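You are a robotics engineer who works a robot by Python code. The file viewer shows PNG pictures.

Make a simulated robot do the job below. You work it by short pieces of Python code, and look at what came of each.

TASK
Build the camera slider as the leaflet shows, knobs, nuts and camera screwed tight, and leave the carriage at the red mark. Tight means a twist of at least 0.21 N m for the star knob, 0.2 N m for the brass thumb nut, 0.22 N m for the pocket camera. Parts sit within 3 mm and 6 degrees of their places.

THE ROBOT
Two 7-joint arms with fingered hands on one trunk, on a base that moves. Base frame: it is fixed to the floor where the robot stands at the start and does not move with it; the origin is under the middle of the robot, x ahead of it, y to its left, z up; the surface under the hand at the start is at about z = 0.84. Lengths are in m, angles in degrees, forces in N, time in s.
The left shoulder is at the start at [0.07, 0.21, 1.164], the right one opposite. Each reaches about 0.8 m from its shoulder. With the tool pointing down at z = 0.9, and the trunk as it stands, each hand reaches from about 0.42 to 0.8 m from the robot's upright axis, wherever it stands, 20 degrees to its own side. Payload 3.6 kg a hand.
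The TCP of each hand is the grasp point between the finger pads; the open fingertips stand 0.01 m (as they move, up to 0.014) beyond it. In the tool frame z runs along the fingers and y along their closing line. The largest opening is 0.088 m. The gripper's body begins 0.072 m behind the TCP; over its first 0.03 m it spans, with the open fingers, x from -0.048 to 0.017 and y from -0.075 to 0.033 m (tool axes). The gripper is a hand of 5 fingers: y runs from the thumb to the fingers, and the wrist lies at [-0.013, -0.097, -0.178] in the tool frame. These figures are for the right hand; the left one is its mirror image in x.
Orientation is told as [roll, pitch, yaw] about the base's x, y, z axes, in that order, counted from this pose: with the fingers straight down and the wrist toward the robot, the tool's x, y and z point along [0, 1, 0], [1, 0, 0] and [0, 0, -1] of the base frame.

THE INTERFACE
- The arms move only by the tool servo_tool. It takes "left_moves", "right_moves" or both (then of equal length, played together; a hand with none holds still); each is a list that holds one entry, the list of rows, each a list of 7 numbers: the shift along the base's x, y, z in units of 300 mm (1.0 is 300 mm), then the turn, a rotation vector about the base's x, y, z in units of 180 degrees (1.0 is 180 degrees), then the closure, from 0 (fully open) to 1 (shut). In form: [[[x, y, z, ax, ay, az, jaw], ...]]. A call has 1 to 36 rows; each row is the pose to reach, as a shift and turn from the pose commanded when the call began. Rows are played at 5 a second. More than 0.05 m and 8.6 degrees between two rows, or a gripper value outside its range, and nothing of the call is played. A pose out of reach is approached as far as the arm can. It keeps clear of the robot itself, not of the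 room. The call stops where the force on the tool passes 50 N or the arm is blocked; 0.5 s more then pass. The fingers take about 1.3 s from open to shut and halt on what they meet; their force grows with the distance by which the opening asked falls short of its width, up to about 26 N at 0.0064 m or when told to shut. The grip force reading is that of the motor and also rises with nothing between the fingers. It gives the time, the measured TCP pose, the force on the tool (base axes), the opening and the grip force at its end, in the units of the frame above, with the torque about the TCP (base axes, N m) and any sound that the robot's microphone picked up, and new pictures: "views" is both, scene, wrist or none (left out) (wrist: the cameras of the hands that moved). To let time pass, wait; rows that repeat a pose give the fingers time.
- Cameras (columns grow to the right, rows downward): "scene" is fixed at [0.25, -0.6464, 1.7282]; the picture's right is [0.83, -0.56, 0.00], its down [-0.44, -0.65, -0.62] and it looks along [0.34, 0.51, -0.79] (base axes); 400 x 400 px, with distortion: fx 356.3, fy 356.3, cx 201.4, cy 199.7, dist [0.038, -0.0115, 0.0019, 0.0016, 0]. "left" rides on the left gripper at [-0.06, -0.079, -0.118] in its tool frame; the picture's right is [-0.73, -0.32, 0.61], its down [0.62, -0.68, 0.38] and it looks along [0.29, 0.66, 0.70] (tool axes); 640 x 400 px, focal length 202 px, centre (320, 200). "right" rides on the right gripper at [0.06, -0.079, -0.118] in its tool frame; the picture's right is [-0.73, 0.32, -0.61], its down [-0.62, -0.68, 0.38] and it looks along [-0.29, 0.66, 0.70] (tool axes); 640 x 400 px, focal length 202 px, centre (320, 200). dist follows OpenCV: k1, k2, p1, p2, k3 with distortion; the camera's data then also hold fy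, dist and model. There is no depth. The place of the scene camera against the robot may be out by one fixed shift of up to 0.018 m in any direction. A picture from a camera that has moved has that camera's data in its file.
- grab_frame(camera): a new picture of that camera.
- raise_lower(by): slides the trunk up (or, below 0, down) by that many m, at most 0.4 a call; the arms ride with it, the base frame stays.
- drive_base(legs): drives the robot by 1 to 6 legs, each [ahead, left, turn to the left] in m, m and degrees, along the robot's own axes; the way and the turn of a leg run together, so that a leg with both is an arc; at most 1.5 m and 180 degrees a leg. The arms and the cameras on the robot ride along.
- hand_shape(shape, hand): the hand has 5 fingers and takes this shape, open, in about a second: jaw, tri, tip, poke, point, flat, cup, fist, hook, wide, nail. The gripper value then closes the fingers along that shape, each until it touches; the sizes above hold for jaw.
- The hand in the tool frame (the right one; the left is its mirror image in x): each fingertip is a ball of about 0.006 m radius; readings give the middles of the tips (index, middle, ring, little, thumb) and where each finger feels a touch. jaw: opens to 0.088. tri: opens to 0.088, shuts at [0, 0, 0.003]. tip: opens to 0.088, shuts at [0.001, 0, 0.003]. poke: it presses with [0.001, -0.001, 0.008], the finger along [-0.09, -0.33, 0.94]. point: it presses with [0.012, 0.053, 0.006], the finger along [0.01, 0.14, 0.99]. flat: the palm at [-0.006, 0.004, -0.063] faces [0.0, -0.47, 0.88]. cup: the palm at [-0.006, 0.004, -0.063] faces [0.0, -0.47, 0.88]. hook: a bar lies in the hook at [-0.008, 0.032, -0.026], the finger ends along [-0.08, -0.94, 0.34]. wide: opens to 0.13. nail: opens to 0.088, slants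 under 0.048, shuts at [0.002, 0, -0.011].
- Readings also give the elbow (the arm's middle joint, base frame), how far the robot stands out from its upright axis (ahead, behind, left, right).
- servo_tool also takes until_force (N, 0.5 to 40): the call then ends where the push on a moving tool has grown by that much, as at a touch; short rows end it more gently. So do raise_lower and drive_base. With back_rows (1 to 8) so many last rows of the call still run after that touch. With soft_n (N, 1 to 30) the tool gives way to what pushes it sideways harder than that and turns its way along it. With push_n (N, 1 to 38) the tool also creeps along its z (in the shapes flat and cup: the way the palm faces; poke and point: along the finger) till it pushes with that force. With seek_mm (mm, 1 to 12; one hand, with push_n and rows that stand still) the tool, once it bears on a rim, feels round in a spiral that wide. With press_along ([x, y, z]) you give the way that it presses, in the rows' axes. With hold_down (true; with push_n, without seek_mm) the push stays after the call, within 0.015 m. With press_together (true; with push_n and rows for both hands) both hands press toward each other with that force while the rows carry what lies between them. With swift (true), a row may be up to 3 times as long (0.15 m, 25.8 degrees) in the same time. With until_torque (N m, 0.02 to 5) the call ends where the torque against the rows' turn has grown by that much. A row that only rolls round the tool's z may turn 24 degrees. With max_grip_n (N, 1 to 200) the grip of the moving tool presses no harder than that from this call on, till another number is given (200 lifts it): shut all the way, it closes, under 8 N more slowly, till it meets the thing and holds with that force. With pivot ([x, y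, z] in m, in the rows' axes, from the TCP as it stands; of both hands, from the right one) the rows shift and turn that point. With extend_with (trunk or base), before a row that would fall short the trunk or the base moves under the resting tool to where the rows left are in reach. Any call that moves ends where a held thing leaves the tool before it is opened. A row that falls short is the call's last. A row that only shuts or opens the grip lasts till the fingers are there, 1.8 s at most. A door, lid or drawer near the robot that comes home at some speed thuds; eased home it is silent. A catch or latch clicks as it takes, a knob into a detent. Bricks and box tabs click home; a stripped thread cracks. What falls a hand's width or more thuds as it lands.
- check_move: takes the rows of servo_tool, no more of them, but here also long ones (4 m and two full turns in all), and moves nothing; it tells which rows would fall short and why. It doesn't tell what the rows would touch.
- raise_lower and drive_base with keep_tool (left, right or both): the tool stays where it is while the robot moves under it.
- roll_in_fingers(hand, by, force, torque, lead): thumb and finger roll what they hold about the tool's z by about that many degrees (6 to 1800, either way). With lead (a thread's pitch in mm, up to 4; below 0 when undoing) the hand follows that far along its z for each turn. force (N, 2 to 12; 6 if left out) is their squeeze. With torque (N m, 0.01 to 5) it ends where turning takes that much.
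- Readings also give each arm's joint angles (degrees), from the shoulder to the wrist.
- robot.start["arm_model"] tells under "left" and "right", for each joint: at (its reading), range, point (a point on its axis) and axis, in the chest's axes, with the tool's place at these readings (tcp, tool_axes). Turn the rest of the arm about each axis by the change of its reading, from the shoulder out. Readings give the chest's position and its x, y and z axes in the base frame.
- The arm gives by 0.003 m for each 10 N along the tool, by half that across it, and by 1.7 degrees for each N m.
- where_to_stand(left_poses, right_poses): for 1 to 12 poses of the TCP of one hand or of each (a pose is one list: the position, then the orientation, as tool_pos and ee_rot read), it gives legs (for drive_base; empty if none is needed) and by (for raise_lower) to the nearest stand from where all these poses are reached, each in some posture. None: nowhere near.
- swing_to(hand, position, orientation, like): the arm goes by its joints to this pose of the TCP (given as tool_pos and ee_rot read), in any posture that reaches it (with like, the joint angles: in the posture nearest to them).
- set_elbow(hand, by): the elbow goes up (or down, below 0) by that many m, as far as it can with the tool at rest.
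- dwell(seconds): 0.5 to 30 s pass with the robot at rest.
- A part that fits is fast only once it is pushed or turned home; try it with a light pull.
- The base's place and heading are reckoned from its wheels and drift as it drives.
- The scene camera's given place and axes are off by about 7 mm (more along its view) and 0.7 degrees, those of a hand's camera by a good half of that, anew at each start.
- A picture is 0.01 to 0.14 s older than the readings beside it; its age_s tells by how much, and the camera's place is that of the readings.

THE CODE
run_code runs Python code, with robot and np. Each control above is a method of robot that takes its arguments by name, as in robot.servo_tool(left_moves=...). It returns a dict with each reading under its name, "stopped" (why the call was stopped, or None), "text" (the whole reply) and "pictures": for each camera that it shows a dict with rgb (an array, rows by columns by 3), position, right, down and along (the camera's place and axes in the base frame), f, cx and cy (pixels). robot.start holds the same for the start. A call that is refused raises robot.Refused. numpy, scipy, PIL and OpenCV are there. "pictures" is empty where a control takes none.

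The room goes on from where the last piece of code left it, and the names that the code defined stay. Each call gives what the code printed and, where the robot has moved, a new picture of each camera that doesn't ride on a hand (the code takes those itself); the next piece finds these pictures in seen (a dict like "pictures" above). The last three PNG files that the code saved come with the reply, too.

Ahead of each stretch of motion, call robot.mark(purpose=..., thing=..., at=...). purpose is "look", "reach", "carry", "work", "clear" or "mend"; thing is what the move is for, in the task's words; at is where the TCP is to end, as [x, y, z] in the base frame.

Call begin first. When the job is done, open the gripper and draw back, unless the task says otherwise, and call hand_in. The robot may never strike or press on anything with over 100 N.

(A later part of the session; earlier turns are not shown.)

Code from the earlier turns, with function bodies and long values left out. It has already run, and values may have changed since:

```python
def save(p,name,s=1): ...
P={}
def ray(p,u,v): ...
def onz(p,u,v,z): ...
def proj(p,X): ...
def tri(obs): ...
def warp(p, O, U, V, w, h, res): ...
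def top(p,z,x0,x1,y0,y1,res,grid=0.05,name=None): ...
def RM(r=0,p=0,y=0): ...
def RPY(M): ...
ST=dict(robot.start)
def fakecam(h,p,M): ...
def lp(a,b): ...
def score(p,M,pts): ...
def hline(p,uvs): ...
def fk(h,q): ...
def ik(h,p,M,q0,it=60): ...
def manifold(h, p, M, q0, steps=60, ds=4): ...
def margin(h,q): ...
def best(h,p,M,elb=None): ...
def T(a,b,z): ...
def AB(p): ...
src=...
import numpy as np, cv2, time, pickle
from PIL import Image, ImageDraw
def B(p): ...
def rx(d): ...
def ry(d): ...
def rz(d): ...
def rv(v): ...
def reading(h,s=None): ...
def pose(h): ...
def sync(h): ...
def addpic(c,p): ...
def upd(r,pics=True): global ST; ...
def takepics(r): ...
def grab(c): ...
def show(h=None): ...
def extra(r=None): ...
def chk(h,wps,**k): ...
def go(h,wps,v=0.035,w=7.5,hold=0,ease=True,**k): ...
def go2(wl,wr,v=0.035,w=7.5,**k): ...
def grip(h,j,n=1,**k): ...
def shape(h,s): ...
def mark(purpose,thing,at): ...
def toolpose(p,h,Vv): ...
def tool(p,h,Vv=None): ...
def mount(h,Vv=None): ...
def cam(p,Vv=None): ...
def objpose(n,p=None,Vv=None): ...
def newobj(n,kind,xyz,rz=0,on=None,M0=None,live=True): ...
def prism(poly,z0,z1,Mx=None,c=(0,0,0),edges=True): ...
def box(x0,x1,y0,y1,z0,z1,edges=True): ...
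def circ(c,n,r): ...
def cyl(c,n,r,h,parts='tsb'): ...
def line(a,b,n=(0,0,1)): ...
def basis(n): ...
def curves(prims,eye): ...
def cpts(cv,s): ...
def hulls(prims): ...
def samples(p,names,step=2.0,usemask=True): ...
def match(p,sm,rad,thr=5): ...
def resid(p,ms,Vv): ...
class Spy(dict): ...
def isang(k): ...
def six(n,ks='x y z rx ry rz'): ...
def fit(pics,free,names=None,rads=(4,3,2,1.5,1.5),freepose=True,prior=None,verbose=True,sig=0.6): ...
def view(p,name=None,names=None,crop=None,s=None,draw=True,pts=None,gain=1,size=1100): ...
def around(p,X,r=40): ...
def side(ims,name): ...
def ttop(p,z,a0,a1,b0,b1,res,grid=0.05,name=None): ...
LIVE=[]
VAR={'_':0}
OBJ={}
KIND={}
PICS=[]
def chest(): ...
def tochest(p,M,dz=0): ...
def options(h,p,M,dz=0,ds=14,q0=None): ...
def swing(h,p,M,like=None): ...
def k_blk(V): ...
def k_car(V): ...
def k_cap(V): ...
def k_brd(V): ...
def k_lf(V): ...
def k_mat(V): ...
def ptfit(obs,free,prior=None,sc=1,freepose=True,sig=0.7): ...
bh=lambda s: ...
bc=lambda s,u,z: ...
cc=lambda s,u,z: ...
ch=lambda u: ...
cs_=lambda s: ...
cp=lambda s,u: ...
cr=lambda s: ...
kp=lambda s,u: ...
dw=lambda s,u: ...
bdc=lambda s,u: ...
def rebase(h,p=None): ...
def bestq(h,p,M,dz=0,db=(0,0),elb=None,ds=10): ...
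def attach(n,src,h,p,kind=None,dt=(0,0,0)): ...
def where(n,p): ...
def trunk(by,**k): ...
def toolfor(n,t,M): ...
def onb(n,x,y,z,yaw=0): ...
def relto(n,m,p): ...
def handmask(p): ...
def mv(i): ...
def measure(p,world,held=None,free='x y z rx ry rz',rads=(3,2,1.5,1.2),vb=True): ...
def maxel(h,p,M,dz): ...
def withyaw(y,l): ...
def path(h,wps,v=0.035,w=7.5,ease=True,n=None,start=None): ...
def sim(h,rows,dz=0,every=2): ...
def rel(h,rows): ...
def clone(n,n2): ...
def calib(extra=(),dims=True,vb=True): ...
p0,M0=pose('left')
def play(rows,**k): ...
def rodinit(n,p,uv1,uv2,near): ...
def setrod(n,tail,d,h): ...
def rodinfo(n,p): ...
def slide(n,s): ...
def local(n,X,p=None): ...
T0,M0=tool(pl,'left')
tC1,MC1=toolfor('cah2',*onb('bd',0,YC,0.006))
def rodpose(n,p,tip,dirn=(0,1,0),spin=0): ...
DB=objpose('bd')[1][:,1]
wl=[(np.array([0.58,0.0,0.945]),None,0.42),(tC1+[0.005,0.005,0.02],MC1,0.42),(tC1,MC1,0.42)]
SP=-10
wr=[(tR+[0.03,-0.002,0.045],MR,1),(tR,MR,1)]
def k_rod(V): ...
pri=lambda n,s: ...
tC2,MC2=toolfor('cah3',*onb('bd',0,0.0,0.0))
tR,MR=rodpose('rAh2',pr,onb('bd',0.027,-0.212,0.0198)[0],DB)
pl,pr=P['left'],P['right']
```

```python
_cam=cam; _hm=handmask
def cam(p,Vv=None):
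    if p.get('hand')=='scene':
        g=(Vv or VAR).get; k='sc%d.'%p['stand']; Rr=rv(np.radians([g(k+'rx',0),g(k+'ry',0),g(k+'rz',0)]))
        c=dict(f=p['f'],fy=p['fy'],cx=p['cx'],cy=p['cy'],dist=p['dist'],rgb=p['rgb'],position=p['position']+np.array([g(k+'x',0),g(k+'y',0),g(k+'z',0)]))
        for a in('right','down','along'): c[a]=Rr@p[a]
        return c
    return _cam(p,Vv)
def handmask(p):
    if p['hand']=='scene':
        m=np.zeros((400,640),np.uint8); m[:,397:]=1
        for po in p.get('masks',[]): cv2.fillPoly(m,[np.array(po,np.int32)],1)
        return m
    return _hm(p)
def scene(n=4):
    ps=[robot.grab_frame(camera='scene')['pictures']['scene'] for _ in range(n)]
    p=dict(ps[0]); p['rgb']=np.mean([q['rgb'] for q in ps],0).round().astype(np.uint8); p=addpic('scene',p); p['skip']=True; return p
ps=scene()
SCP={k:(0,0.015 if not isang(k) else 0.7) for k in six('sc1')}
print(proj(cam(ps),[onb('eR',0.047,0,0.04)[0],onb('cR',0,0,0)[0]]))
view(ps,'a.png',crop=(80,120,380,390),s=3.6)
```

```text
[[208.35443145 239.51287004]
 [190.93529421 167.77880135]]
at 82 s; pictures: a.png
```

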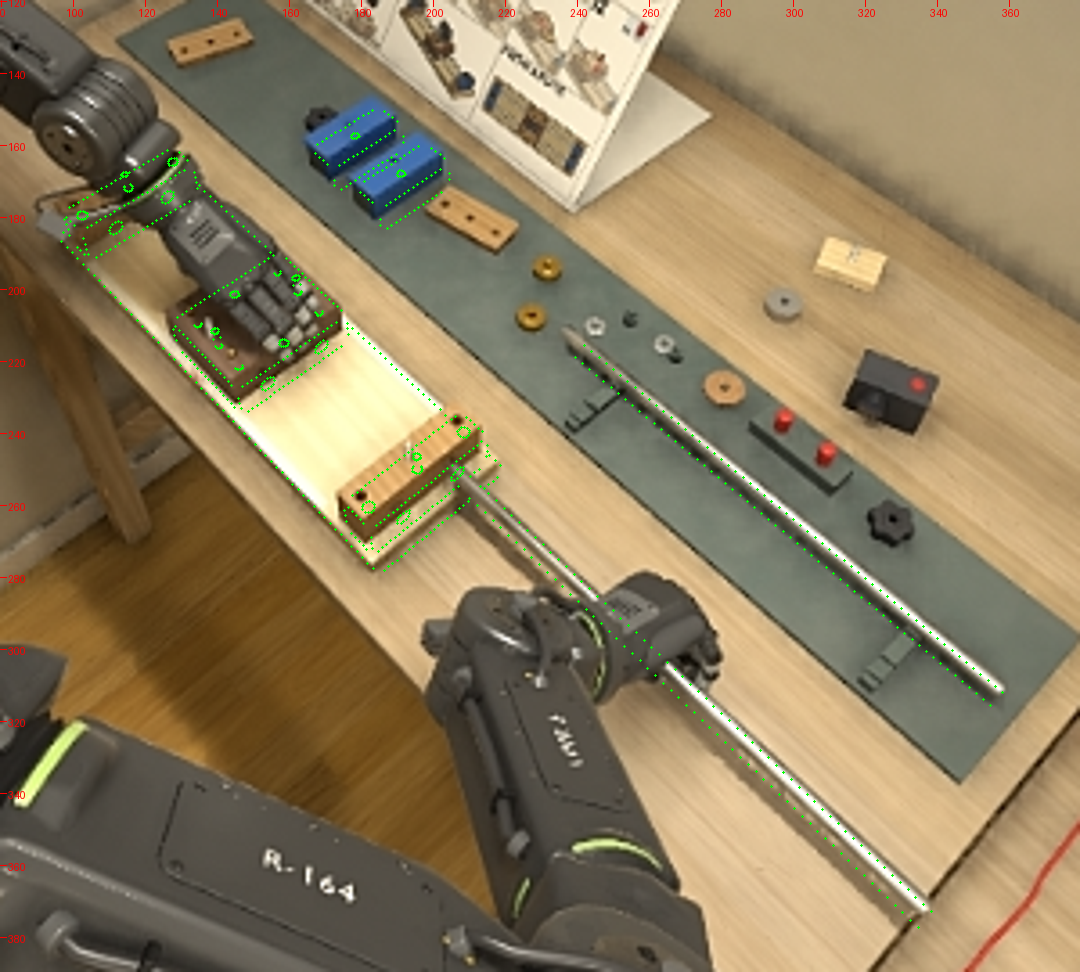

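```python
newobj('mt','mat',(0.666,-0.209,0.8465),0.05); VAR.update({'mat.W':0.149,'mat.L':0.996})
for i in(0,1,4,5,6,7,8,16,18,29,37): PICS[i]['objs']=[n for n in PICS[i]['objs'] if n!='mt']+['mt']
fit([0,1,4,5,6,7,8,16,18,29,37],six('mt','x y rz')+['mat.W','mat.L'],names=['mt'],freepose=False,rads=(2,1.5))
ps['objs']=list(LIVE); ps['masks']=[[(80,120),(130,150),(170,195),(168,222),(150,222),(135,195),(95,185),(80,160)],[(195,290),(215,282),(250,284),(262,276),(282,295),(280,312),(262,312),(280,380),(230,400),(195,315)]]
i=ps['id']
ptfit([(i,'eR',bh(1),206,236),(i,'eR',bh(-1),179.3,257),(i,'cR',(0,0,0),189,164),(i,'mt',lambda V:(-V['mat.W']/2,-V['mat.L']/2,0),346,336.5),(i,'mt',lambda V:(-V['mat.W']/2,V['mat.L']/2,0),112,131),(i,'mt',lambda V:(V['mat.W']/2,-V['mat.L']/2,0),379.5,296)],[],prior=SCP,freepose=False)
fit([ps],[],names=['eR','bd','cL','cR','mt','cah4','rdB'],freepose=False,prior=SCP,rads=(2,1.5,1,1))
fit([pr,pl,ps],six('rAh3','y z rx rz'),names=['rAh3'],freepose=False,rads=(2,1.5,1.2),prior={'rAh3.x':(-0.0079,0.001)}); t,d=rodinfo('rAh3',pr)
print((local('bd',t+d*0.204)*1000).round(1))
side([view(ps,crop=(170,225,250,295),s=9),view(ps,crop=(190,238,226,270),s=18,draw=False)],'a.png')
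```

```text
0/mt:114,0.55 1/mt:94,0.13 4/mt:109,0.22 5/mt:64,0.28 6/mt:96,0.31 7/mt:108,0.42 8/mt:77,0.50 16/mt:91,0.20 18/mt:114,0.22 29/mt:135,0.28 37/mt:121,0.26
  mt x 665.82(0.06) y -209.44(0.16) rz -0.01(0.01)
  mat W 149.74(0.08) L 998.36(0.31)
res px [0.2 0.2 0.8 0.4 0.6 0.2]
{'sc1.x': 3.33, 'sc1.y': -11.99, 'sc1.z': -10.69, 'sc1.rx': 0.31, 'sc1.ry': 0.18, 'sc1.rz': -0.04}
43/bd:111,0.09 43/cL:45,0.13 43/cR:52,0.15 43/cah4:90,0.17 43/eR:120,0.08 43/mt:162,0.15 43/rdB:59,0.77
  sc1 x 5.52(2.21) y -7.89(1.10) z -12.46(1.27) rx 0.22(0.06) ry 0.27(0.14) rz -0.07(0.06)
41/rAh3:94,0.15 42/rAh3:13,0.18 43/rAh3:85,0.24
  rAh3 y -4.04(0.37) z -17.02(0.50) rx -2.22(0.15) rz -9.65(0.15) x -7.90(1.00)
rAh3 mid [ 0.4906 -0.5342  0.8841] tip [ 0.491  -0.3302  0.8851] tail [ 0.4902 -0.7382  0.8832] elev 0.27 az -0.11
[  25.  -212.5   23.7]
at 82 s; pictures: a.png
```

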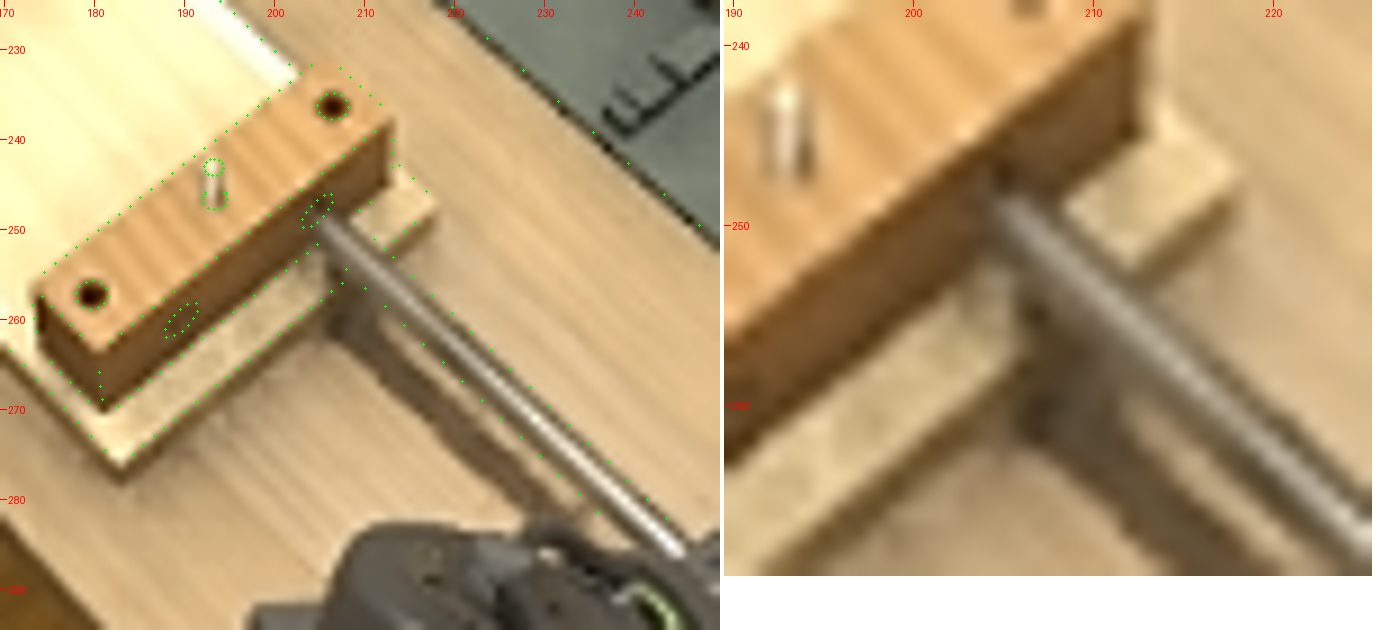

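```python
def strip(p,n,s0,s1,w=0.016,res=0.0002,ls=0.0005):
    c=cam(p); t,M=objpose(n,p); d=M[:,1]; ss=np.arange(s0,s1,ls); X=t+ss[:,None]*d; v=X-c['position']; nn=np.cross(d,v[len(v)//2]); nn/=np.linalg.norm(nn)
    o=np.arange(-w,w,res); uv=proj(c,X[None]+o[:,None,None]*nn).astype(np.float32)
    a=cv2.remap(p['rgb'],uv[...,0],uv[...,1],cv2.INTER_CUBIC)
    for y in(-0.006,0.006): a[int(round((y+w)/res)),::6]=(0,255,0)
    print(p['hand'],n,'down in strip =',nn.round(2)); return a
def stack(L,name):
    W=max(a.shape[1] for a in L); Image.fromarray(np.vstack([np.pad(a,((0,6),(0,W-a.shape[1]),(0,0)),constant_values=255) for a in L])).save(name)
stack([strip(ps,'rAh3',-0.22,0.22),strip(ps,'rdB',-0.22,0.22),strip(pl,'rAh3',-0.22,0.22),strip(pr,'rAh3',-0.22,0.22),strip(pr,'rdB',-0.22,0.22)],'a.png')
```

```text
scene rAh3 down in strip = [-0.93  0.   -0.37]
scene rdB down in strip = [-0.86 -0.   -0.5 ]
left rAh3 down in strip = [-0.62  0.   -0.79]
right rAh3 down in strip = [-0.48  0.01 -0.88]
right rdB down in strip = [-0.27 -0.   -0.96]
at 82 s; pictures: a.png
```

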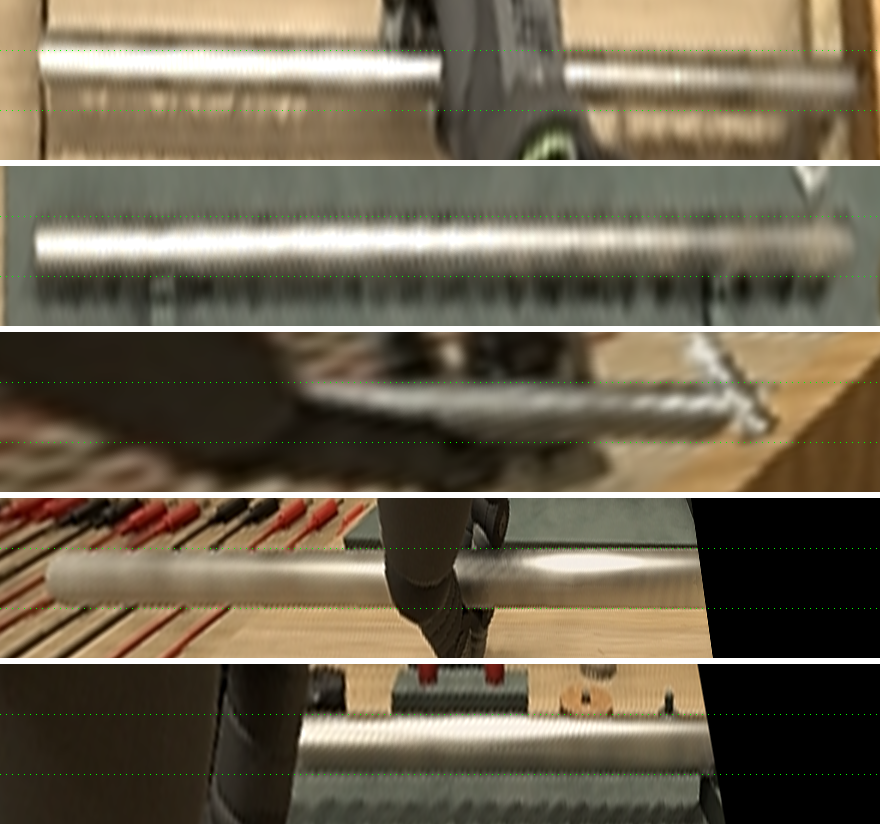

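```python
def highlight(p,n,s0,s1,bias=-0.0006):
    c=cam(p); t,M=objpose(n,p); d=M[:,1]; X=t+np.linspace(s0,s1,40)[:,None]*d; nn=np.cross(d,X[20]-c['position']); nn/=np.linalg.norm(nn)
    o=np.arange(-0.007,0.007,0.0001); uv=proj(c,X[None]+o[:,None,None]*nn).astype(np.float32)
    b=cv2.remap(p['rgb'][...,2].astype(np.float32),uv[...,0],uv[...,1],cv2.INTER_CUBIC).mean(1); k=b.argmax(); w=np.clip(b-(b[k]*0.8),0,None)*(np.abs(o-o[k])<0.004)
    return (p,(s0+s1)/2,(w@o)/w.sum()-bias,0.0004)
def rodfix(n,obs):
    A=[];b=[]; t,M=objpose(n,obs[0][0]); d=M[:,1]
    for p,s,off,sg in obs:
        nn=np.cross(d,t+s*d-cam(p)['position']); nn/=np.linalg.norm(nn); u,w=nn@M[:,0],nn@M[:,2]
        A.append(np.array([u,w,u*s,w*s])/sg); b.append(off/sg)
    x,*_=np.linalg.lstsq(np.array(A),np.array(b),rcond=None); print('offs',[round(o[2]*1000,1) for o in obs],'res',np.round(np.array(A)@x-b,1))
    t2=t+M[:,0]*x[0]+M[:,2]*x[1]; d2=d+M[:,0]*x[2]+M[:,2]*x[3]; d2/=np.linalg.norm(d2)
    T0,M0=tool(obs[0][0],OBJ[n]['on']); setrod(n,M0.T@(t2-d2*0.204-T0),M0.T@d2,OBJ[n]['on'])
def rodmeas(n,pr,ps,st=((-0.19,-0.12),(-0.12,-0.05),(0.07,0.13),(0.13,0.18))):
    fit([pr],six(n,'y z rx rz'),names=[n],freepose=False,rads=(4,3,2,1.5),verbose=False)
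    for k in range(2): rodfix(n,[(pr,-0.12,0,0.0002),(pr,0.08,0,0.0002)]+[highlight(ps,n,*s) for s in st])
    t,d=rodinfo(n,pr); print('tip in board',(local('bd',t+d*0.204)*1000).round(1))
rodmeas('rAh3',pr,ps)
rebase('right',pr); rebase('left',pl)
tR,MR=rodpose('rAh3',pr,onb('bd',0.027,-0.210,0.0196)[0],DB)
mark('carry','rod',tR)
tC2,MC2=toolfor('cah4',*onb('bd',0,0.0,0.0003))
go2([(tC2,MC2,0.42)],[(tR,MR,1)],v=0.004,w=2,views='wrist')
pl,pr=P['left'],P['right']; ps=scene(); clone('rAh3','rAh4'); pl['objs']=pr['objs']=ps['objs']=list(LIVE)
measure(pl,['bd','eR'],'cah4',rads=(2,1.5,1.2),vb=False); relto('cah4','bd',pl)
measure(pr,['rdB','mt'],rads=(2,1.5)); rodmeas('rAh4',pr,ps)
stack([strip(ps,'rAh4',-0.22,0.22),strip(pl,'rAh4',-0.22,0.22),strip(pr,'rAh4',-0.22,0.22)],'a.png')
```

```text
offs [0, 0, 1.0, 0.3, -0.8, -0.9] res [-0.   0.  -0.3  0.3  0.2 -0.3]
offs [0, 0, 0.1, -0.1, -0.1, 0.1] res [ 0.  -0.  -0.2  0.3  0.2 -0.2]
rAh3 mid [ 0.4928 -0.5344  0.8828] tip [ 0.49   -0.3305  0.8857] tail [ 0.4957 -0.7384  0.88  ] elev 0.79 az 0.80
tip in board [  24.  -212.8   24.3]
rebase right [-0.4 -0.6  1.8] [0.   0.15 0.28]
rebase left [-0.9  2.   0.1] [ 0.08  0.28 -0.06]
left t 82.4 rd [ 0.4665 -0.1169  0.8894] [ 18.   -0.9 -90.8] cmd [ 0.4671 -0.1159  0.8897] [ 17.8  -0.9 -90.8] F [-0.7 -0.2 -0.8] T [-0.03  0.02 -0.02] w 0.0851 ff 22.2 q [73, 45, -115, 104, 67, -17, -29] elb [0.31 0.2  1.23]
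right t 82.4 rd [ 0.4986 -0.5283  0.864 ] [-23.3  -8.7   9.1] cmd [ 0.4976 -0.5297  0.8644] [-23.1  -8.7   9. ] F [ 0.3  0.1 -0.1] T [0.04 0.   0.01] w 0.0001 ff 22.3 q [56, 60, -106, 107, -7, -58, 82] elb [ 0.23 -0.67  1.2 ]
  > left_touch: [[-0.006, 0.0473, -0.0088], [0.0092, 0.0466, 0.003], [0.0227, 0.0464, 0.0005], -, [-0.0018, -0.0426, -0.0091]] | right_touch: [[0.0079, 0.0057, -0.018], -, [-0.0247, -0.0011, -0.004], [-0.0339, -0.0034, -0.0092], [0.0001, -0.0084, -0.0158]]
cah4 in bd [ 0.55 -0.58 -0.07] [ 0.04 -0.26  0.06]
44/mt:40,0.05 44/rdB:84,0.16
  r32 x 0.16(0.64) y -0.00(0.80) z 0.08(0.35) rx 0.03(0.07) ry 0.02(0.09) rz -0.02(0.10)
offs [0, 0, 2.6, 1.7, 0.4, 0.1] res [-0.   0.  -0.3  0.4  0.2 -0.2]
offs [0, 0, 0.1, -0.2, -0.1, 0.1] res [-0.   0.  -0.3  0.4  0.2 -0.2]
rAh4 mid [ 0.4928 -0.5302  0.8814] tip [ 0.4922 -0.3262  0.8814] tail [ 0.4934 -0.7342  0.8813] elev 0.01 az 0.17
tip in board [  26.2 -208.5   20. ]
scene rAh4 down in strip = [-0.93 -0.   -0.37]
left rAh4 down in strip = [-0.64 -0.   -0.77]
right rAh4 down in strip = [-0.48 -0.   -0.88]
at 82 s; pictures: scene, a.png
```

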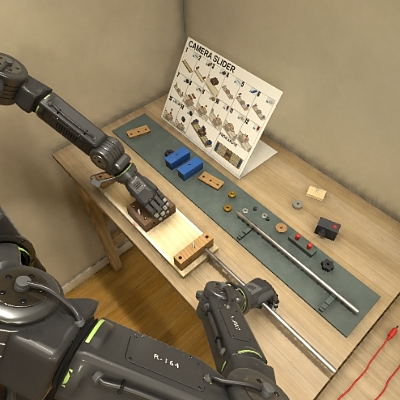

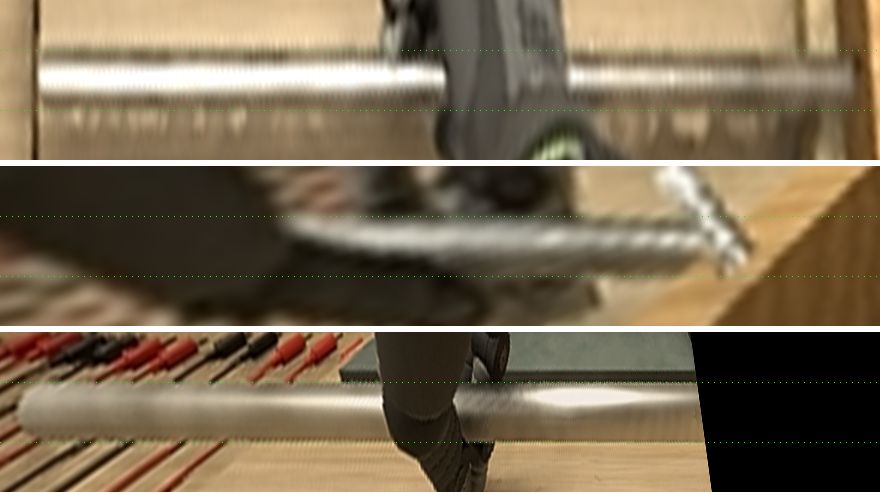

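```python
rebase('right',pr)
tR0,MR=rodpose('rAh4',pr,onb('bd',0.027,-0.2085,0.0196)[0],DB); tR1=tR0+DB*0.150+[0,0,-0.0004]
mark('work','rod',tR1)
rows=[(tR0+(tR1-tR0)*s,MR,1) for s in np.r_[0.015,0.03,0.05,0.075,0.1,np.linspace(0.15,1,18)]]
print(robot.check_move(right_moves=rel('right',rows))['text'][:100])
play({'right':rows},until_force=3.5,views='wrist')
pr=P['right']; pl=grab('left'); ps=scene()
side([view(pl,crop=(220,40,400,220),s=3.6,draw=False),view(ps,crop=(130,190,270,330),s=4.6,draw=False)],'a.png')
```

```text
rebase right [ 1.1  1.5 -0.5] [-0.07  0.05  0.03]
every row is in reach
right fingertips at the last pose, as now bent (base frame): [[0.547, -0.299, 
right t 83.9 rd [ 0.4984 -0.5251  0.864 ] [-23.2  -8.6   8.6] cmd [ 0.4984 -0.5251  0.864 ] [-23.2  -8.6   8.6] F [ 0.2 -0.9 -0.3] T [-0.02 -0.02 -0.02] w 0.0001 ff 22.0 q [55, 60, -105, 107, -7, -59, 82] elb [ 0.24 -0.67  1.2 ]
STOPPED: stopped in row 5 (right hand): the force on the tool changed by as much as was asked; the commanded pose now lies on the row's line, as far along as the tool got
  > left_touch: [[-0.0059, 0.047, -0.0089], [0.0088, 0.0457, 0.0028], [0.0224, 0.0462, 0.0006], -, [-0.0012, -0.0427, -0.0083]] | right_touch: [[0.0064, 0.0039, -0.0188], -, [-0.0233, -0.0029, -0.0042], [-0.0343, -0.0045, -0.0093], [-0.0001, -0.0077, -0.0152]] | stopped in row 5 (right hand): the force on the tool changed by as much as was asked; the commanded pose now lies on the row's line, as far along as the tool got
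at 84 s; pictures: scene, a.png
```

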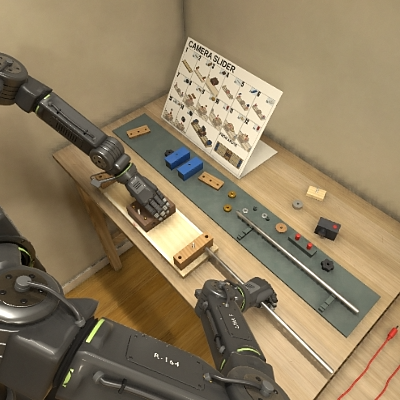

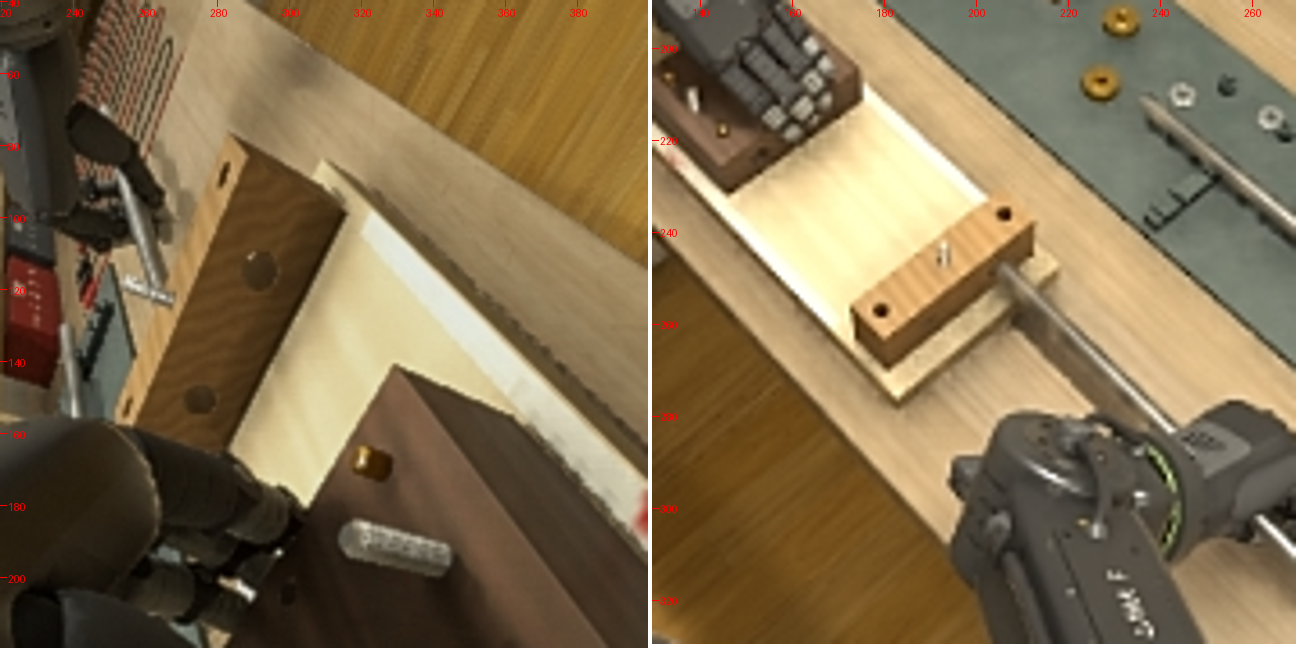

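```python
clone('rAh4','rAh5'); pl['objs']=pr['objs']=ps['objs']=list(LIVE)
measure(pl,['bd','eR'],'cah4',rads=(2,1.5,1.2),vb=False); relto('cah4','bd',pl)
measure(pr,['rdB','mt'],rads=(2,1.5)); rodmeas('rAh5',pr,ps)
stack([strip(ps,'rAh5',-0.22,0.22),strip(pl,'rAh5',-0.22,0.22),strip(pr,'rAh5',-0.22,0.22)],'a.png')
side([view(ps,crop=(192,238,222,264),s=22,names=['eR']),view(pl,crop=(240,80,285,160),s=8,names=['eR','rAh5'])],'b.png')
```

```text
cah4 in bd [ 0.16 -1.4  -0.05] [-0.09 -0.26  0.3 ]
47/mt:40,0.07 47/rdB:83,0.16
  r33 x 0.20(0.64) y -0.00(0.80) z -0.10(0.35) rx 0.01(0.08) ry 0.03(0.09) rz -0.01(0.10)
offs [0, 0, 2.0, 1.3, 0.4, 0.2] res [ 0.  -0.  -0.4  0.5  0.  -0.1]
offs [0, 0, 0.1, -0.2, -0.0, 0.0] res [ 0.  -0.  -0.4  0.5  0.  -0.1]
rAh5 mid [ 0.4923 -0.5266  0.8807] tip [ 0.4967 -0.3227  0.8801] tail [ 0.4879 -0.7306  0.8812] elev -0.15 az -1.23
tip in board [  30.7 -205.    18.7]
scene rAh5 down in strip = [-0.93  0.02 -0.37]
left rAh5 down in strip = [-0.61  0.01 -0.79]
right rAh5 down in strip = [-0.47  0.01 -0.88]
at 84 s; pictures: a.png, b.png
```

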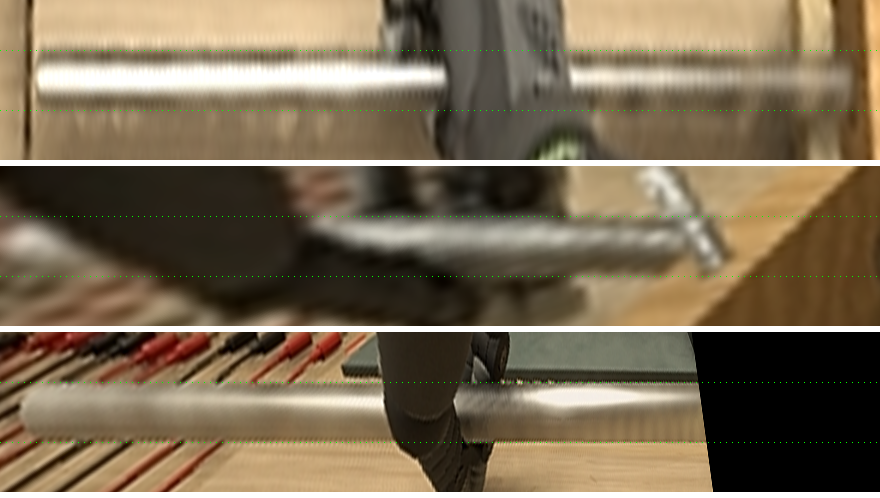

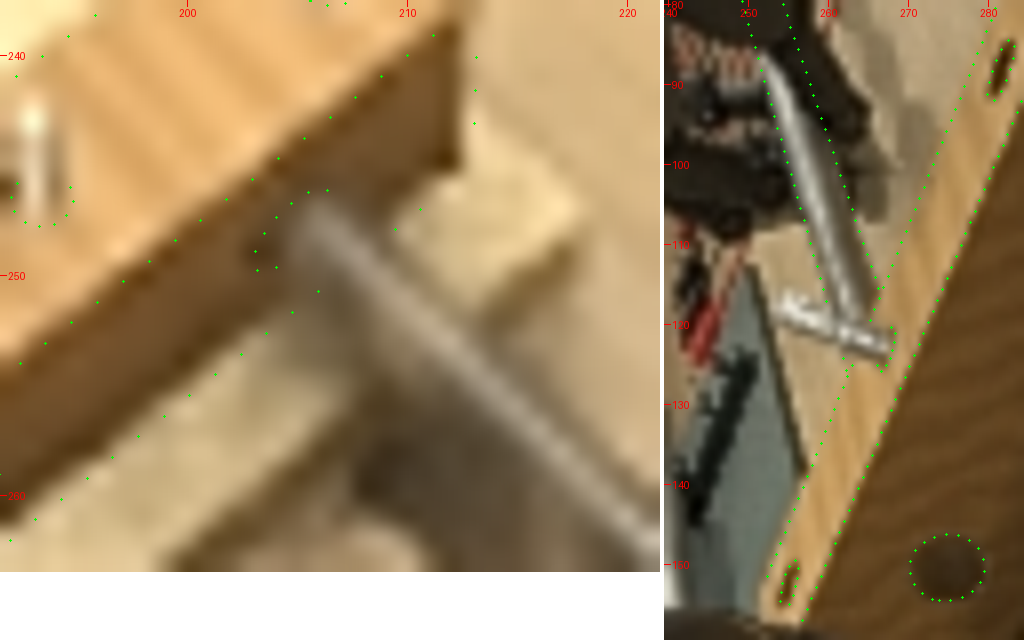

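```python
pickle.dump((VAR,OBJ),open('calib.pkl','wb'))
ps['masks']=[[(80,120),(130,150),(170,195),(168,222),(150,222),(135,195),(95,185),(80,160)],[(195,290),(215,282),(250,284),(262,276),(282,295),(280,312),(262,312),(280,380),(230,400),(195,315)]]
def board(pics,names=('bd','eR','eL','mt','cL','cR'),rads=(2,1.5,1.2)):
    b0=[VAR[k] for k in six('bd','x y rz')]
    fit([p for p in pics],six('bd','x y rz'),names=list(names),rads=rads,verbose=False)
    global DB; DB=objpose('bd')[1][:,1]
    print('board moved',np.round((np.array([VAR[k] for k in six('bd','x y rz')])-b0)*[1000,1000,1],2),[round(VAR[k],4) for k in six('bd','x y rz')])
board([ps,pl])
measure(pl,None,'cah4',rads=(1.5,1.2),vb=False); relto('cah4','bd',pl)
rebase('right',pr); rebase('left',pl)
tR,MR=rodpose('rAh5',pr,onb('bd',0.027,-0.2095,0.0198)[0],DB)
p0,M0=pose('right')
mark('mend','rod',tR)
go('right',[(p0-DB*0.003,M0,1),(tR,MR,1)],v=0.002,w=1,max_grip_n=14,views='wrist',hold=2)
pr=P['right']; ps=scene(); clone('rAh5','rAh6'); pr['objs']=ps['objs']=list(LIVE)
measure(pr,['rdB','mt'],rads=(2,1.5),vb=False); rodmeas('rAh6',pr,ps)
stack([strip(ps,'rAh6',-0.22,0.22),strip(pr,'rAh6',-0.22,0.22)],'a.png')
view(ps,'b.png',crop=(192,238,222,264),s=18,names=['eR'])
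```

```text
Traceback (most recent call last):
  File "code69", line 9, in <module>
    board([ps,pl])
    ~~~~~^^^^^^^^^
  File "code69", line 6, in board
    fit([p for p in pics],six('bd','x y rz'),names=list(names),rads=rads,verbose=False)
    ~~~^^^^^^^^^^^^^^^^^^^^^^^^^^^^^^^^^^^^^^^^^^^^^^^^^^^^^^^^^^^^^^^^^^^^^^^^^^^^^^^^
KeyError: 'scene'
at 84 s; pictures: none, as the robot has not moved
```

```python
fs=src[src.index('def fit('):src.index('def view(')].replace("for h in {p['hand']}|{OBJ[n].get('on') for n in p['objs'] if (names is None or n in names)}&{'left','right'}:","for h in ({p['hand']}|{OBJ[n].get('on') for n in p['objs'] if (names is None or n in names)})&{'left','right'}:")
exec(fs)
board([ps,pl])
measure(pl,None,'cah4',rads=(1.5,1.2),vb=False); relto('cah4','bd',pl)
rebase('right',pr); rebase('left',pl)
tR,MR=rodpose('rAh5',pr,onb('bd',0.027,-0.2095,0.0198)[0],DB)
p0,M0=pose('right')
mark('mend','rod',tR)
go('right',[(p0-DB*0.003,M0,1),(tR,MR,1)],v=0.002,w=1,max_grip_n=14,views='wrist',hold=2)
pr=P['right']; ps=scene(); clone('rAh5','rAh6'); pr['objs']=ps['objs']=list(LIVE)
measure(pr,['rdB','mt'],rads=(2,1.5),vb=False); rodmeas('rAh6',pr,ps)
stack([strip(ps,'rAh6',-0.22,0.22),strip(pr,'rAh6',-0.22,0.22)],'a.png')
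view(ps,'b.png',crop=(192,238,222,264),s=18,names=['eR'])
```

```text
board moved [ 0.29  1.06 -0.11] [0.4661, -0.1167, -0.0541]
cah4 in bd [ 0.21 -2.09 -0.13] [-0.05 -0.29  0.33]
rebase right [ 0.2  0.6 -1. ] [ 0.07 -0.02 -0.04]
rebase left [ 0.3 -1.  -0.1] [ 0.04 -0.15 -0.03]
right t 85.7 rd [ 0.4979 -0.5281  0.8647] [-23.1  -8.6   9.8] cmd [ 0.4989 -0.5279  0.8635] [-23.   -8.7   9.7] F [ 0.  -0.6 -0.8] T [ 0.    0.01 -0.03] w 0.0001 ff 10.0 q [55, 60, -105, 106, -7, -57, 82] elb [ 0.23 -0.67  1.2 ]
  > left_mean force: [0.16, -0.08, -0.52] | left_touch: [[-0.0067, 0.0476, -0.0091], [0.0095, 0.0458, 0.0033], [0.0229, 0.0458, 0.0013], -, [-0.0007, -0.0431, -0.0092]] | right_mean force: [-0.16, -0.29, -0.29] | right_touch: [[0.0086, 0.0053, -0.0239], -, [-0.0233, -0.0007, -0.004], [-0.0329, -0.004, -0.0086], [-0.0006, -0.0068, -0.0184]]
offs [0, 0, -5.8, -5.3, -4.0, -3.4] res [-0.  -0.  -0.1  0.1  0.3 -0.3]
offs [0, 0, -0.5, -0.4, -0.2, 0.1] res [-0.  -0.   0.  -0.1  0.2 -0.1]
rAh6 mid [ 0.4944 -0.5294  0.8791] tip [ 0.4973 -0.3255  0.8757] tail [ 0.4914 -0.7334  0.8825] elev -0.96 az -0.82
tip in board [  31.4 -208.8   14.2]
scene rAh6 down in strip = [-0.93  0.01 -0.37]
right rAh6 down in strip = [-0.48 -0.01 -0.88]
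at 86 s; pictures: scene, a.png, b.png
```

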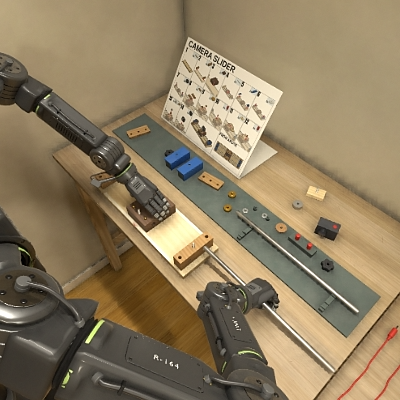

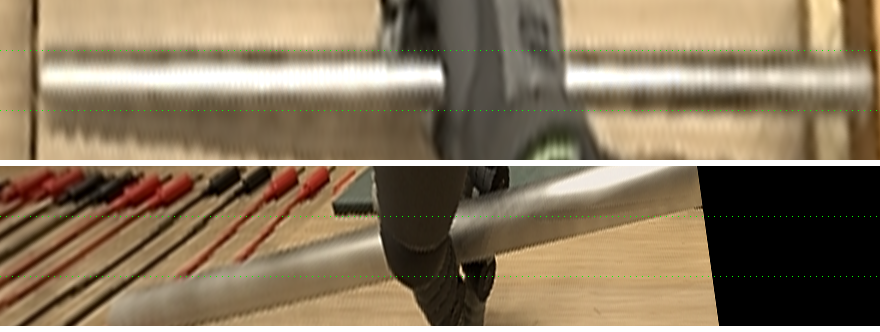

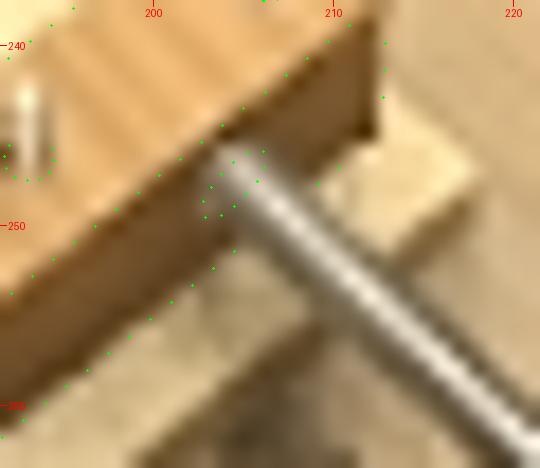

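```python
def rodlines(p,n,segs=((-0.17,-0.07),(0.02,0.11)),w=0.03):
    """offset of the rod's middle line from the model in a hand picture, by a search for its pair of edges"""
    c=cam(p); t,M=objpose(n,p); d=M[:,1]; out=[]
    for s0,s1 in segs:
        ss=np.linspace(s0,s1,60); X=t+ss[:,None]*d; nn=np.cross(d,X[30]-c['position']); nn/=np.linalg.norm(nn)
        o=np.arange(-w,w,0.0002); best=(0,)
        for sl in np.arange(-0.14,0.141,0.004):
            uv=proj(c,X[None]+(o[:,None]+sl*(ss-ss.mean())[None])[...,None]*nn).astype(np.float32)
            a=cv2.remap(p['rgb'].astype(np.float32),uv[...,0],uv[...,1],cv2.INTER_LINEAR)
            g=np.minimum(np.linalg.norm(a[3:]-a[:-3],axis=-1),25).mean(1)
            for k in range(54,68):
                sc=np.minimum(g[k:],g[:-k])+0.2*(g[k:]+g[:-k]); i=sc.argmax()
                if sc[i]>best[0]: best=(sc[i],o[i]+0.0003+k*0.0001,sl,k)
        out.append((p,(s0+s1)/2,best[1],0.0002)); print('seg',np.round(best,4))
    return out
ob=rodlines(pr,'rAh6'); rodfix('rAh6',ob+[highlight(ps,'rAh6',*s) for s in((-0.19,-0.12),(0.1,0.18))])
rodmeas('rAh6',pr,ps)
stack([strip(ps,'rAh6',-0.22,0.22),strip(pr,'rAh6',-0.22,0.22)],'a.png')
view(pr,'b.png',crop=(280,150,400,290),names=['rAh6'],gain=1.5,s=5)
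print(ST['right_fingertips'])
```

```text
seg [31.5487 -0.015  -0.016  57.    ]
seg [34.4894 -0.0077 -0.104  60.    ]
offs [-15.0, -7.7, -0.0, 0.0] res [-0.  0. -0. -0.]
offs [0, 0, 5.8, 5.0, 2.6, 2.1] res [ 0.   0.   0.  -0.1  0.2 -0.2]
offs [0, 0, -0.1, -0.0, -0.1, 0.0] res [-0.   0.   0.  -0.1  0.2 -0.2]
rAh6 mid [ 0.4885 -0.5294  0.8938] tip [ 0.4952 -0.3259  0.8807] tail [ 0.4817 -0.7329  0.9069] elev -3.69 az -1.91
tip in board [  29.4 -209.3   19.2]
scene rAh6 down in strip = [-0.93  0.01 -0.37]
right rAh6 down in strip = [-0.42 -0.04 -0.91]
[[0.0082, -0.0009, 0.0015], [-0.0094, -0.0006, 0.0014], [-0.023, 0.0014, -0.0015], [-0.0346, -0.0013, -0.0124], [-0.0005, -0.0039, 0.0023]]
at 86 s; pictures: a.png, b.png
```

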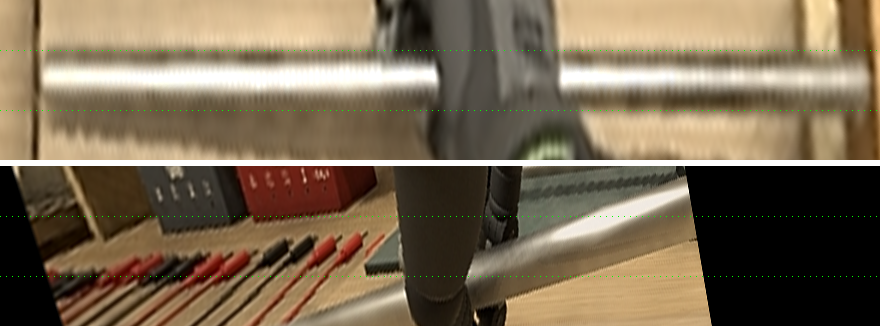

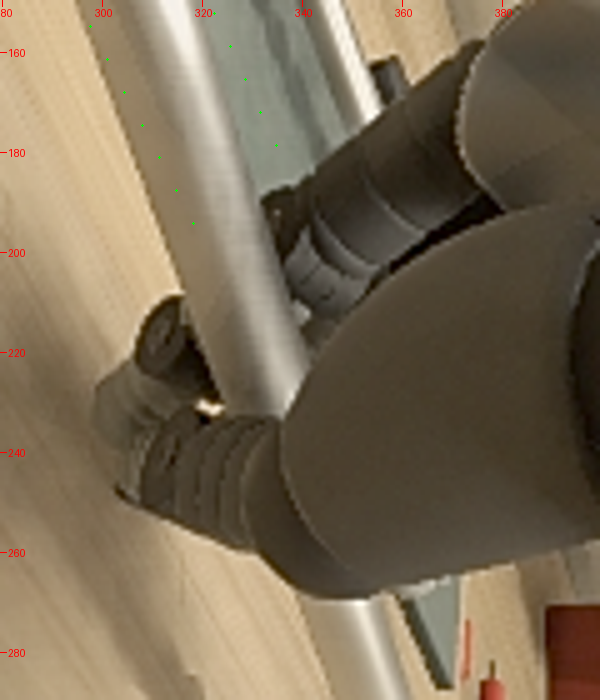

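```python
def rodlines(p,n,w=0.035,rng=(-0.19,0.14)):
    c=cam(p); t,M=objpose(n,p); d=M[:,1]; hm=handmask(p)
    ss=np.linspace(*rng,160); X=t+ss[:,None]*d; nn=np.cross(d,t-c['position']); nn/=np.linalg.norm(nn)
    o=np.arange(-w,w,0.0002); best=(0,); im=p['rgb'].astype(np.float32)
    for sl in np.arange(-0.2,0.201,0.002):
        uv=proj(c,X[None]+(o[:,None]+sl*ss[None])[...,None]*nn).astype(np.float32)
        a=cv2.remap(im,uv[...,0],uv[...,1],cv2.INTER_LINEAR); ok=cv2.remap((1-hm).astype(np.float32),uv[...,0],uv[...,1],cv2.INTER_NEAREST)
        g=(np.minimum(np.linalg.norm(a[3:]-a[:-3],axis=-1),20)*ok[3:]*ok[:-3]).mean(1)
        for k in range(54,68):
            sc=np.minimum(g[k:],g[:-k])+0.2*(g[k:]+g[:-k]); i=sc.argmax()
            if sc[i]>best[0]: best=(sc[i],o[i]+0.0003+k*0.0001,sl,k)
    print('line',np.round(best,4)); return [(p,s,best[1]+best[2]*s,0.0002) for s in(-0.12,0.08)]
for k in range(2): rodfix('rAh6',rodlines(pr,'rAh6')+[highlight(ps,'rAh6',*s) for s in((-0.19,-0.12),(0.1,0.18))])
rodmeas('rAh6',pr,ps)
stack([strip(ps,'rAh6',-0.22,0.22),strip(pr,'rAh6',-0.22,0.22)],'a.png')
print([round(VAR[k]*1000,1) for k in six('rAh6','x y z')])
```

```text
line [16.6183  0.0096 -0.134  55.    ]
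offs [25.7, -1.1, -0.0, -0.0] res [0. 0. 0. 0.]
line [16.821 -0.     0.    59.   ]
offs [-0.0, -0.0, -0.0, 0.0] res [ 0. -0.  0.  0.]
offs [0, 0, -3.9, -1.0, 6.5, 7.3] res [ 0.  -0.   0.5 -0.3 -1.6  1.4]
offs [0, 0, -0.2, 0.1, 0.7, 1.1] res [ 0.   0.   0.  -0.1  0.2 -0.2]
rAh6 mid [ 0.4936 -0.5308  0.8809] tip [ 0.486  -0.3282  0.9038] tail [ 0.5013 -0.7333  0.858 ] elev 6.45 az 2.16
tip in board [  20.1 -211.5   42.4]
scene rAh6 down in strip = [-0.93  0.01 -0.37]
right rAh6 down in strip = [-0.41  0.09 -0.91]
[-9.6, -2.1, -15.8]
at 86 s; pictures: a.png
```

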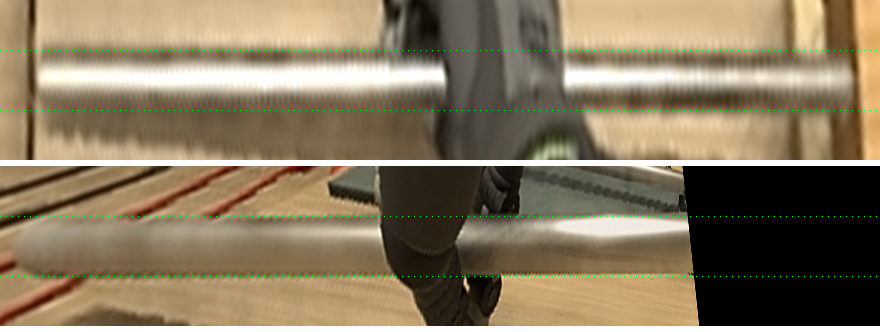

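```python
def rodmeas(n,pr,ps,st=((-0.19,-0.12),(-0.12,-0.05),(0.08,0.13),(0.13,0.18))):
    rodfix(n,rodlines(pr,n)+[highlight(ps,n,*s) for s in st])
    fit([pr],six(n,'y z rx rz'),names=[n],freepose=False,rads=(1.5,1.5),verbose=False)
    for k in range(3): 
        import io,contextlib
        with contextlib.redirect_stdout(io.StringIO() if k<2 else __import__('sys').stdout): rodfix(n,[(pr,-0.12,0,0.0002),(pr,0.08,0,0.0002)]+[highlight(ps,n,*s) for s in st])
    t,d=rodinfo(n,pr); print('tip in board',(local('bd',t+d*0.204)*1000).round(1))
rodmeas('rAh6',pr,ps)
rebase('right',pr)
tR,MR=rodpose('rAh6',pr,onb('bd',0.027,-0.2095,0.0198)[0],DB); print(tR,RPY(MR))
mark('mend','rod',tR)
go('right',[(tR,MR,1)],v=0.004,w=2.5,views='wrist')
pr=P['right']; ps=scene(); clone('rAh6','rAh7'); pr['objs']=ps['objs']=list(LIVE)
measure(pr,['rdB','mt'],rads=(2,1.5),vb=False); rodmeas('rAh7',pr,ps)
stack([strip(ps,'rAh7',-0.22,0.22),strip(pr,'rAh7',-0.22,0.22)],'a.png')
view(ps,'b.png',crop=(192,238,222,264),s=18,names=['eR'])
```

```text
line [17.0238  0.0001  0.     58.    ]
offs [0.1, 0.1, -0.0, 0.0, -0.1, 0.1] res [ 0.  -0.   0.  -0.1  0.2 -0.2]
offs [0, 0, -0.0, 0.0, -0.1, 0.1] res [-0.  -0.   0.  -0.1  0.2 -0.2]
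rAh6 mid [ 0.4936 -0.5309  0.881 ] tip [ 0.4857 -0.3284  0.9044] tail [ 0.5014 -0.7334  0.8576] elev 6.58 az 2.22
tip in board [  19.8 -211.7   42.9]
rebase right [-1.   0.6 -0.4] [-0.08  0.01  0.07]
[ 0.49711519 -0.52882981  0.86306092] [-29.63268988  -7.58064727   8.44745689]
right t 86.9 rd [ 0.4961 -0.5305  0.8631] [-29.6  -7.4   8.7] cmd [ 0.4971 -0.5288  0.8631] [-29.6  -7.6   8.4] F [ 0.   0.  -0.8] T [-0.02 -0.01 -0.02] w 0.0001 ff 10.1 q [55, 57, -106, 106, -6, -66, 78] elb [ 0.24 -0.66  1.19]
  > left_touch: [[-0.0055, 0.0467, -0.0088], [0.0094, 0.0459, 0.0036], [0.0226, 0.0467, 0.001], -, [-0.0012, -0.0432, -0.0089]] | right_touch: [[0.0085, 0.0074, -0.0306], -, [-0.0226, -0.0025, -0.0039], [-0.0318, -0.0042, -0.0085], [-0.0032, -0.0063, -0.0201]]
line [16.3334 -0.0029 -0.132  62.    ]
offs [12.9, -13.5, -0.3, 5.3, 2.0, -2.0] res [-0.  -0.   7.  -8.3 -3.9  5.1]
offs [0, 0, 3.1, -0.4, 0.8, -1.9] res [ 0.   0.  -2.7  4.2 -3.6  2. ]
rAh7 mid [ 0.4856 -0.5318  0.8861] tip [ 0.4799 -0.3306  0.9191] tail [ 0.4913 -0.7331  0.8531] elev 9.32 az 1.61
tip in board [  14.1 -213.9   57.7]
scene rAh7 down in strip = [-0.93  0.03 -0.36]
right rAh7 down in strip = [-0.24  0.15 -0.96]
at 87 s; pictures: scene, a.png, b.png
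```

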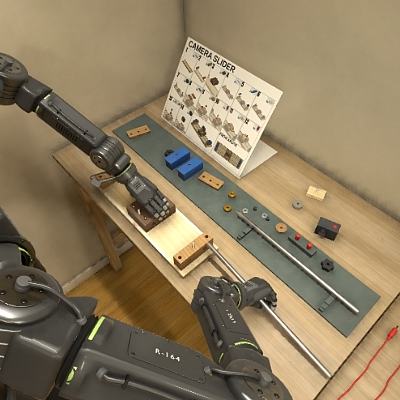

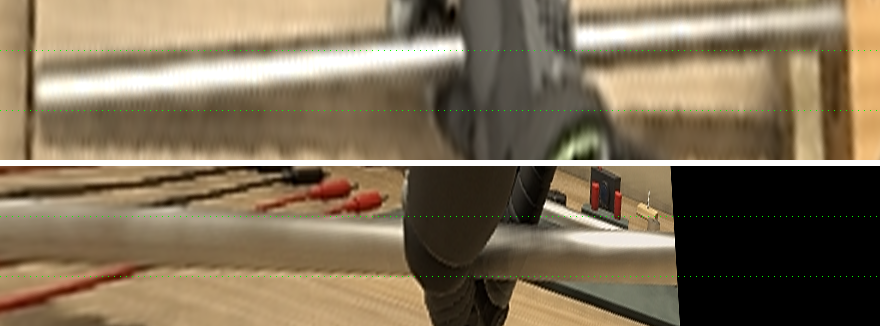

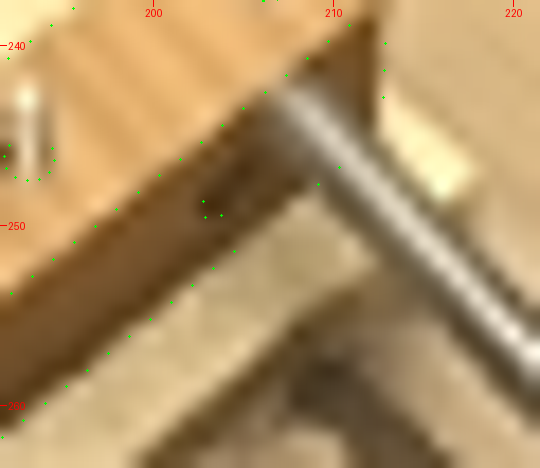

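```python
def sceneline(p,n,w=0.03):
    c=cam(p); t,M=objpose(n,p); d=M[:,1]; ss=np.r_[np.linspace(-0.19,-0.04,50),np.linspace(0.08,0.18,40)]; X=t+ss[:,None]*d; nn=np.cross(d,t-c['position']); nn/=np.linalg.norm(nn)
    o=np.arange(-w,w,0.0003); best=(0,)
    for sl in np.arange(-0.2,0.201,0.002):
        uv=proj(c,X[None]+(o[:,None]+sl*ss[None])[...,None]*nn).astype(np.float32); b=cv2.remap(p['rgb'][...,2].astype(np.float32),uv[...,0],uv[...,1],cv2.INTER_LINEAR).mean(1)
        if b.max()>best[0]: best=(b.max(),o[b.argmax()],sl)
    return [(p,s,best[1]+best[2]*s+0.0006,0.0004) for s in(-0.12,0.12)]
for k in range(3): rodfix('rAh7',rodlines(pr,'rAh7')+sceneline(ps,'rAh7'))
t,d=rodinfo('rAh7',pr)
stack([strip(ps,'rAh7',-0.22,0.22),strip(pr,'rAh7',-0.22,0.22)],'a.png')
T0,M0=tool(pr,'right'); print((T0+np.array(ST['right_fingertips'])@M0.T).round(4))
print('table z',[round(onz(cam(PICS[25]),428.5,269.5,z)[2],4) for z in(0.845,)], VAR['bd.z']-0.016)
```

```text
line [15.6276 -0.0026  0.1    57.    ]
offs [-14.6, 5.4, -0.5, -9.7] res [ 0. -0.  0. -0.]
line [16.9464  0.0033 -0.076  58.    ]
offs [12.4, -2.8, 0.2, -0.2] res [-0.  0. -0. -0.]
line [15.8116 -0.      0.004  61.    ]
offs [-0.5, 0.3, 0.0, 0.0] res [ 0. -0. -0.  0.]
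rAh7 mid [ 0.492  -0.5319  0.8836] tip [ 0.4981 -0.3295  0.9088] tail [ 0.486  -0.7342  0.8584] elev 7.10 az -1.71
scene rAh7 down in strip = [-0.93  0.07 -0.36]
right rAh7 down in strip = [-0.27  0.13 -0.95]
[[ 0.4973 -0.5262  0.858 ]
 [ 0.4964 -0.5383  0.8662]
 [ 0.4984 -0.5483  0.8749]
 [ 0.4954 -0.5534  0.8893]
 [ 0.4923 -0.5317  0.8613]]
table z [0.845] 0.8454175698530275
at 87 s; pictures: a.png
```

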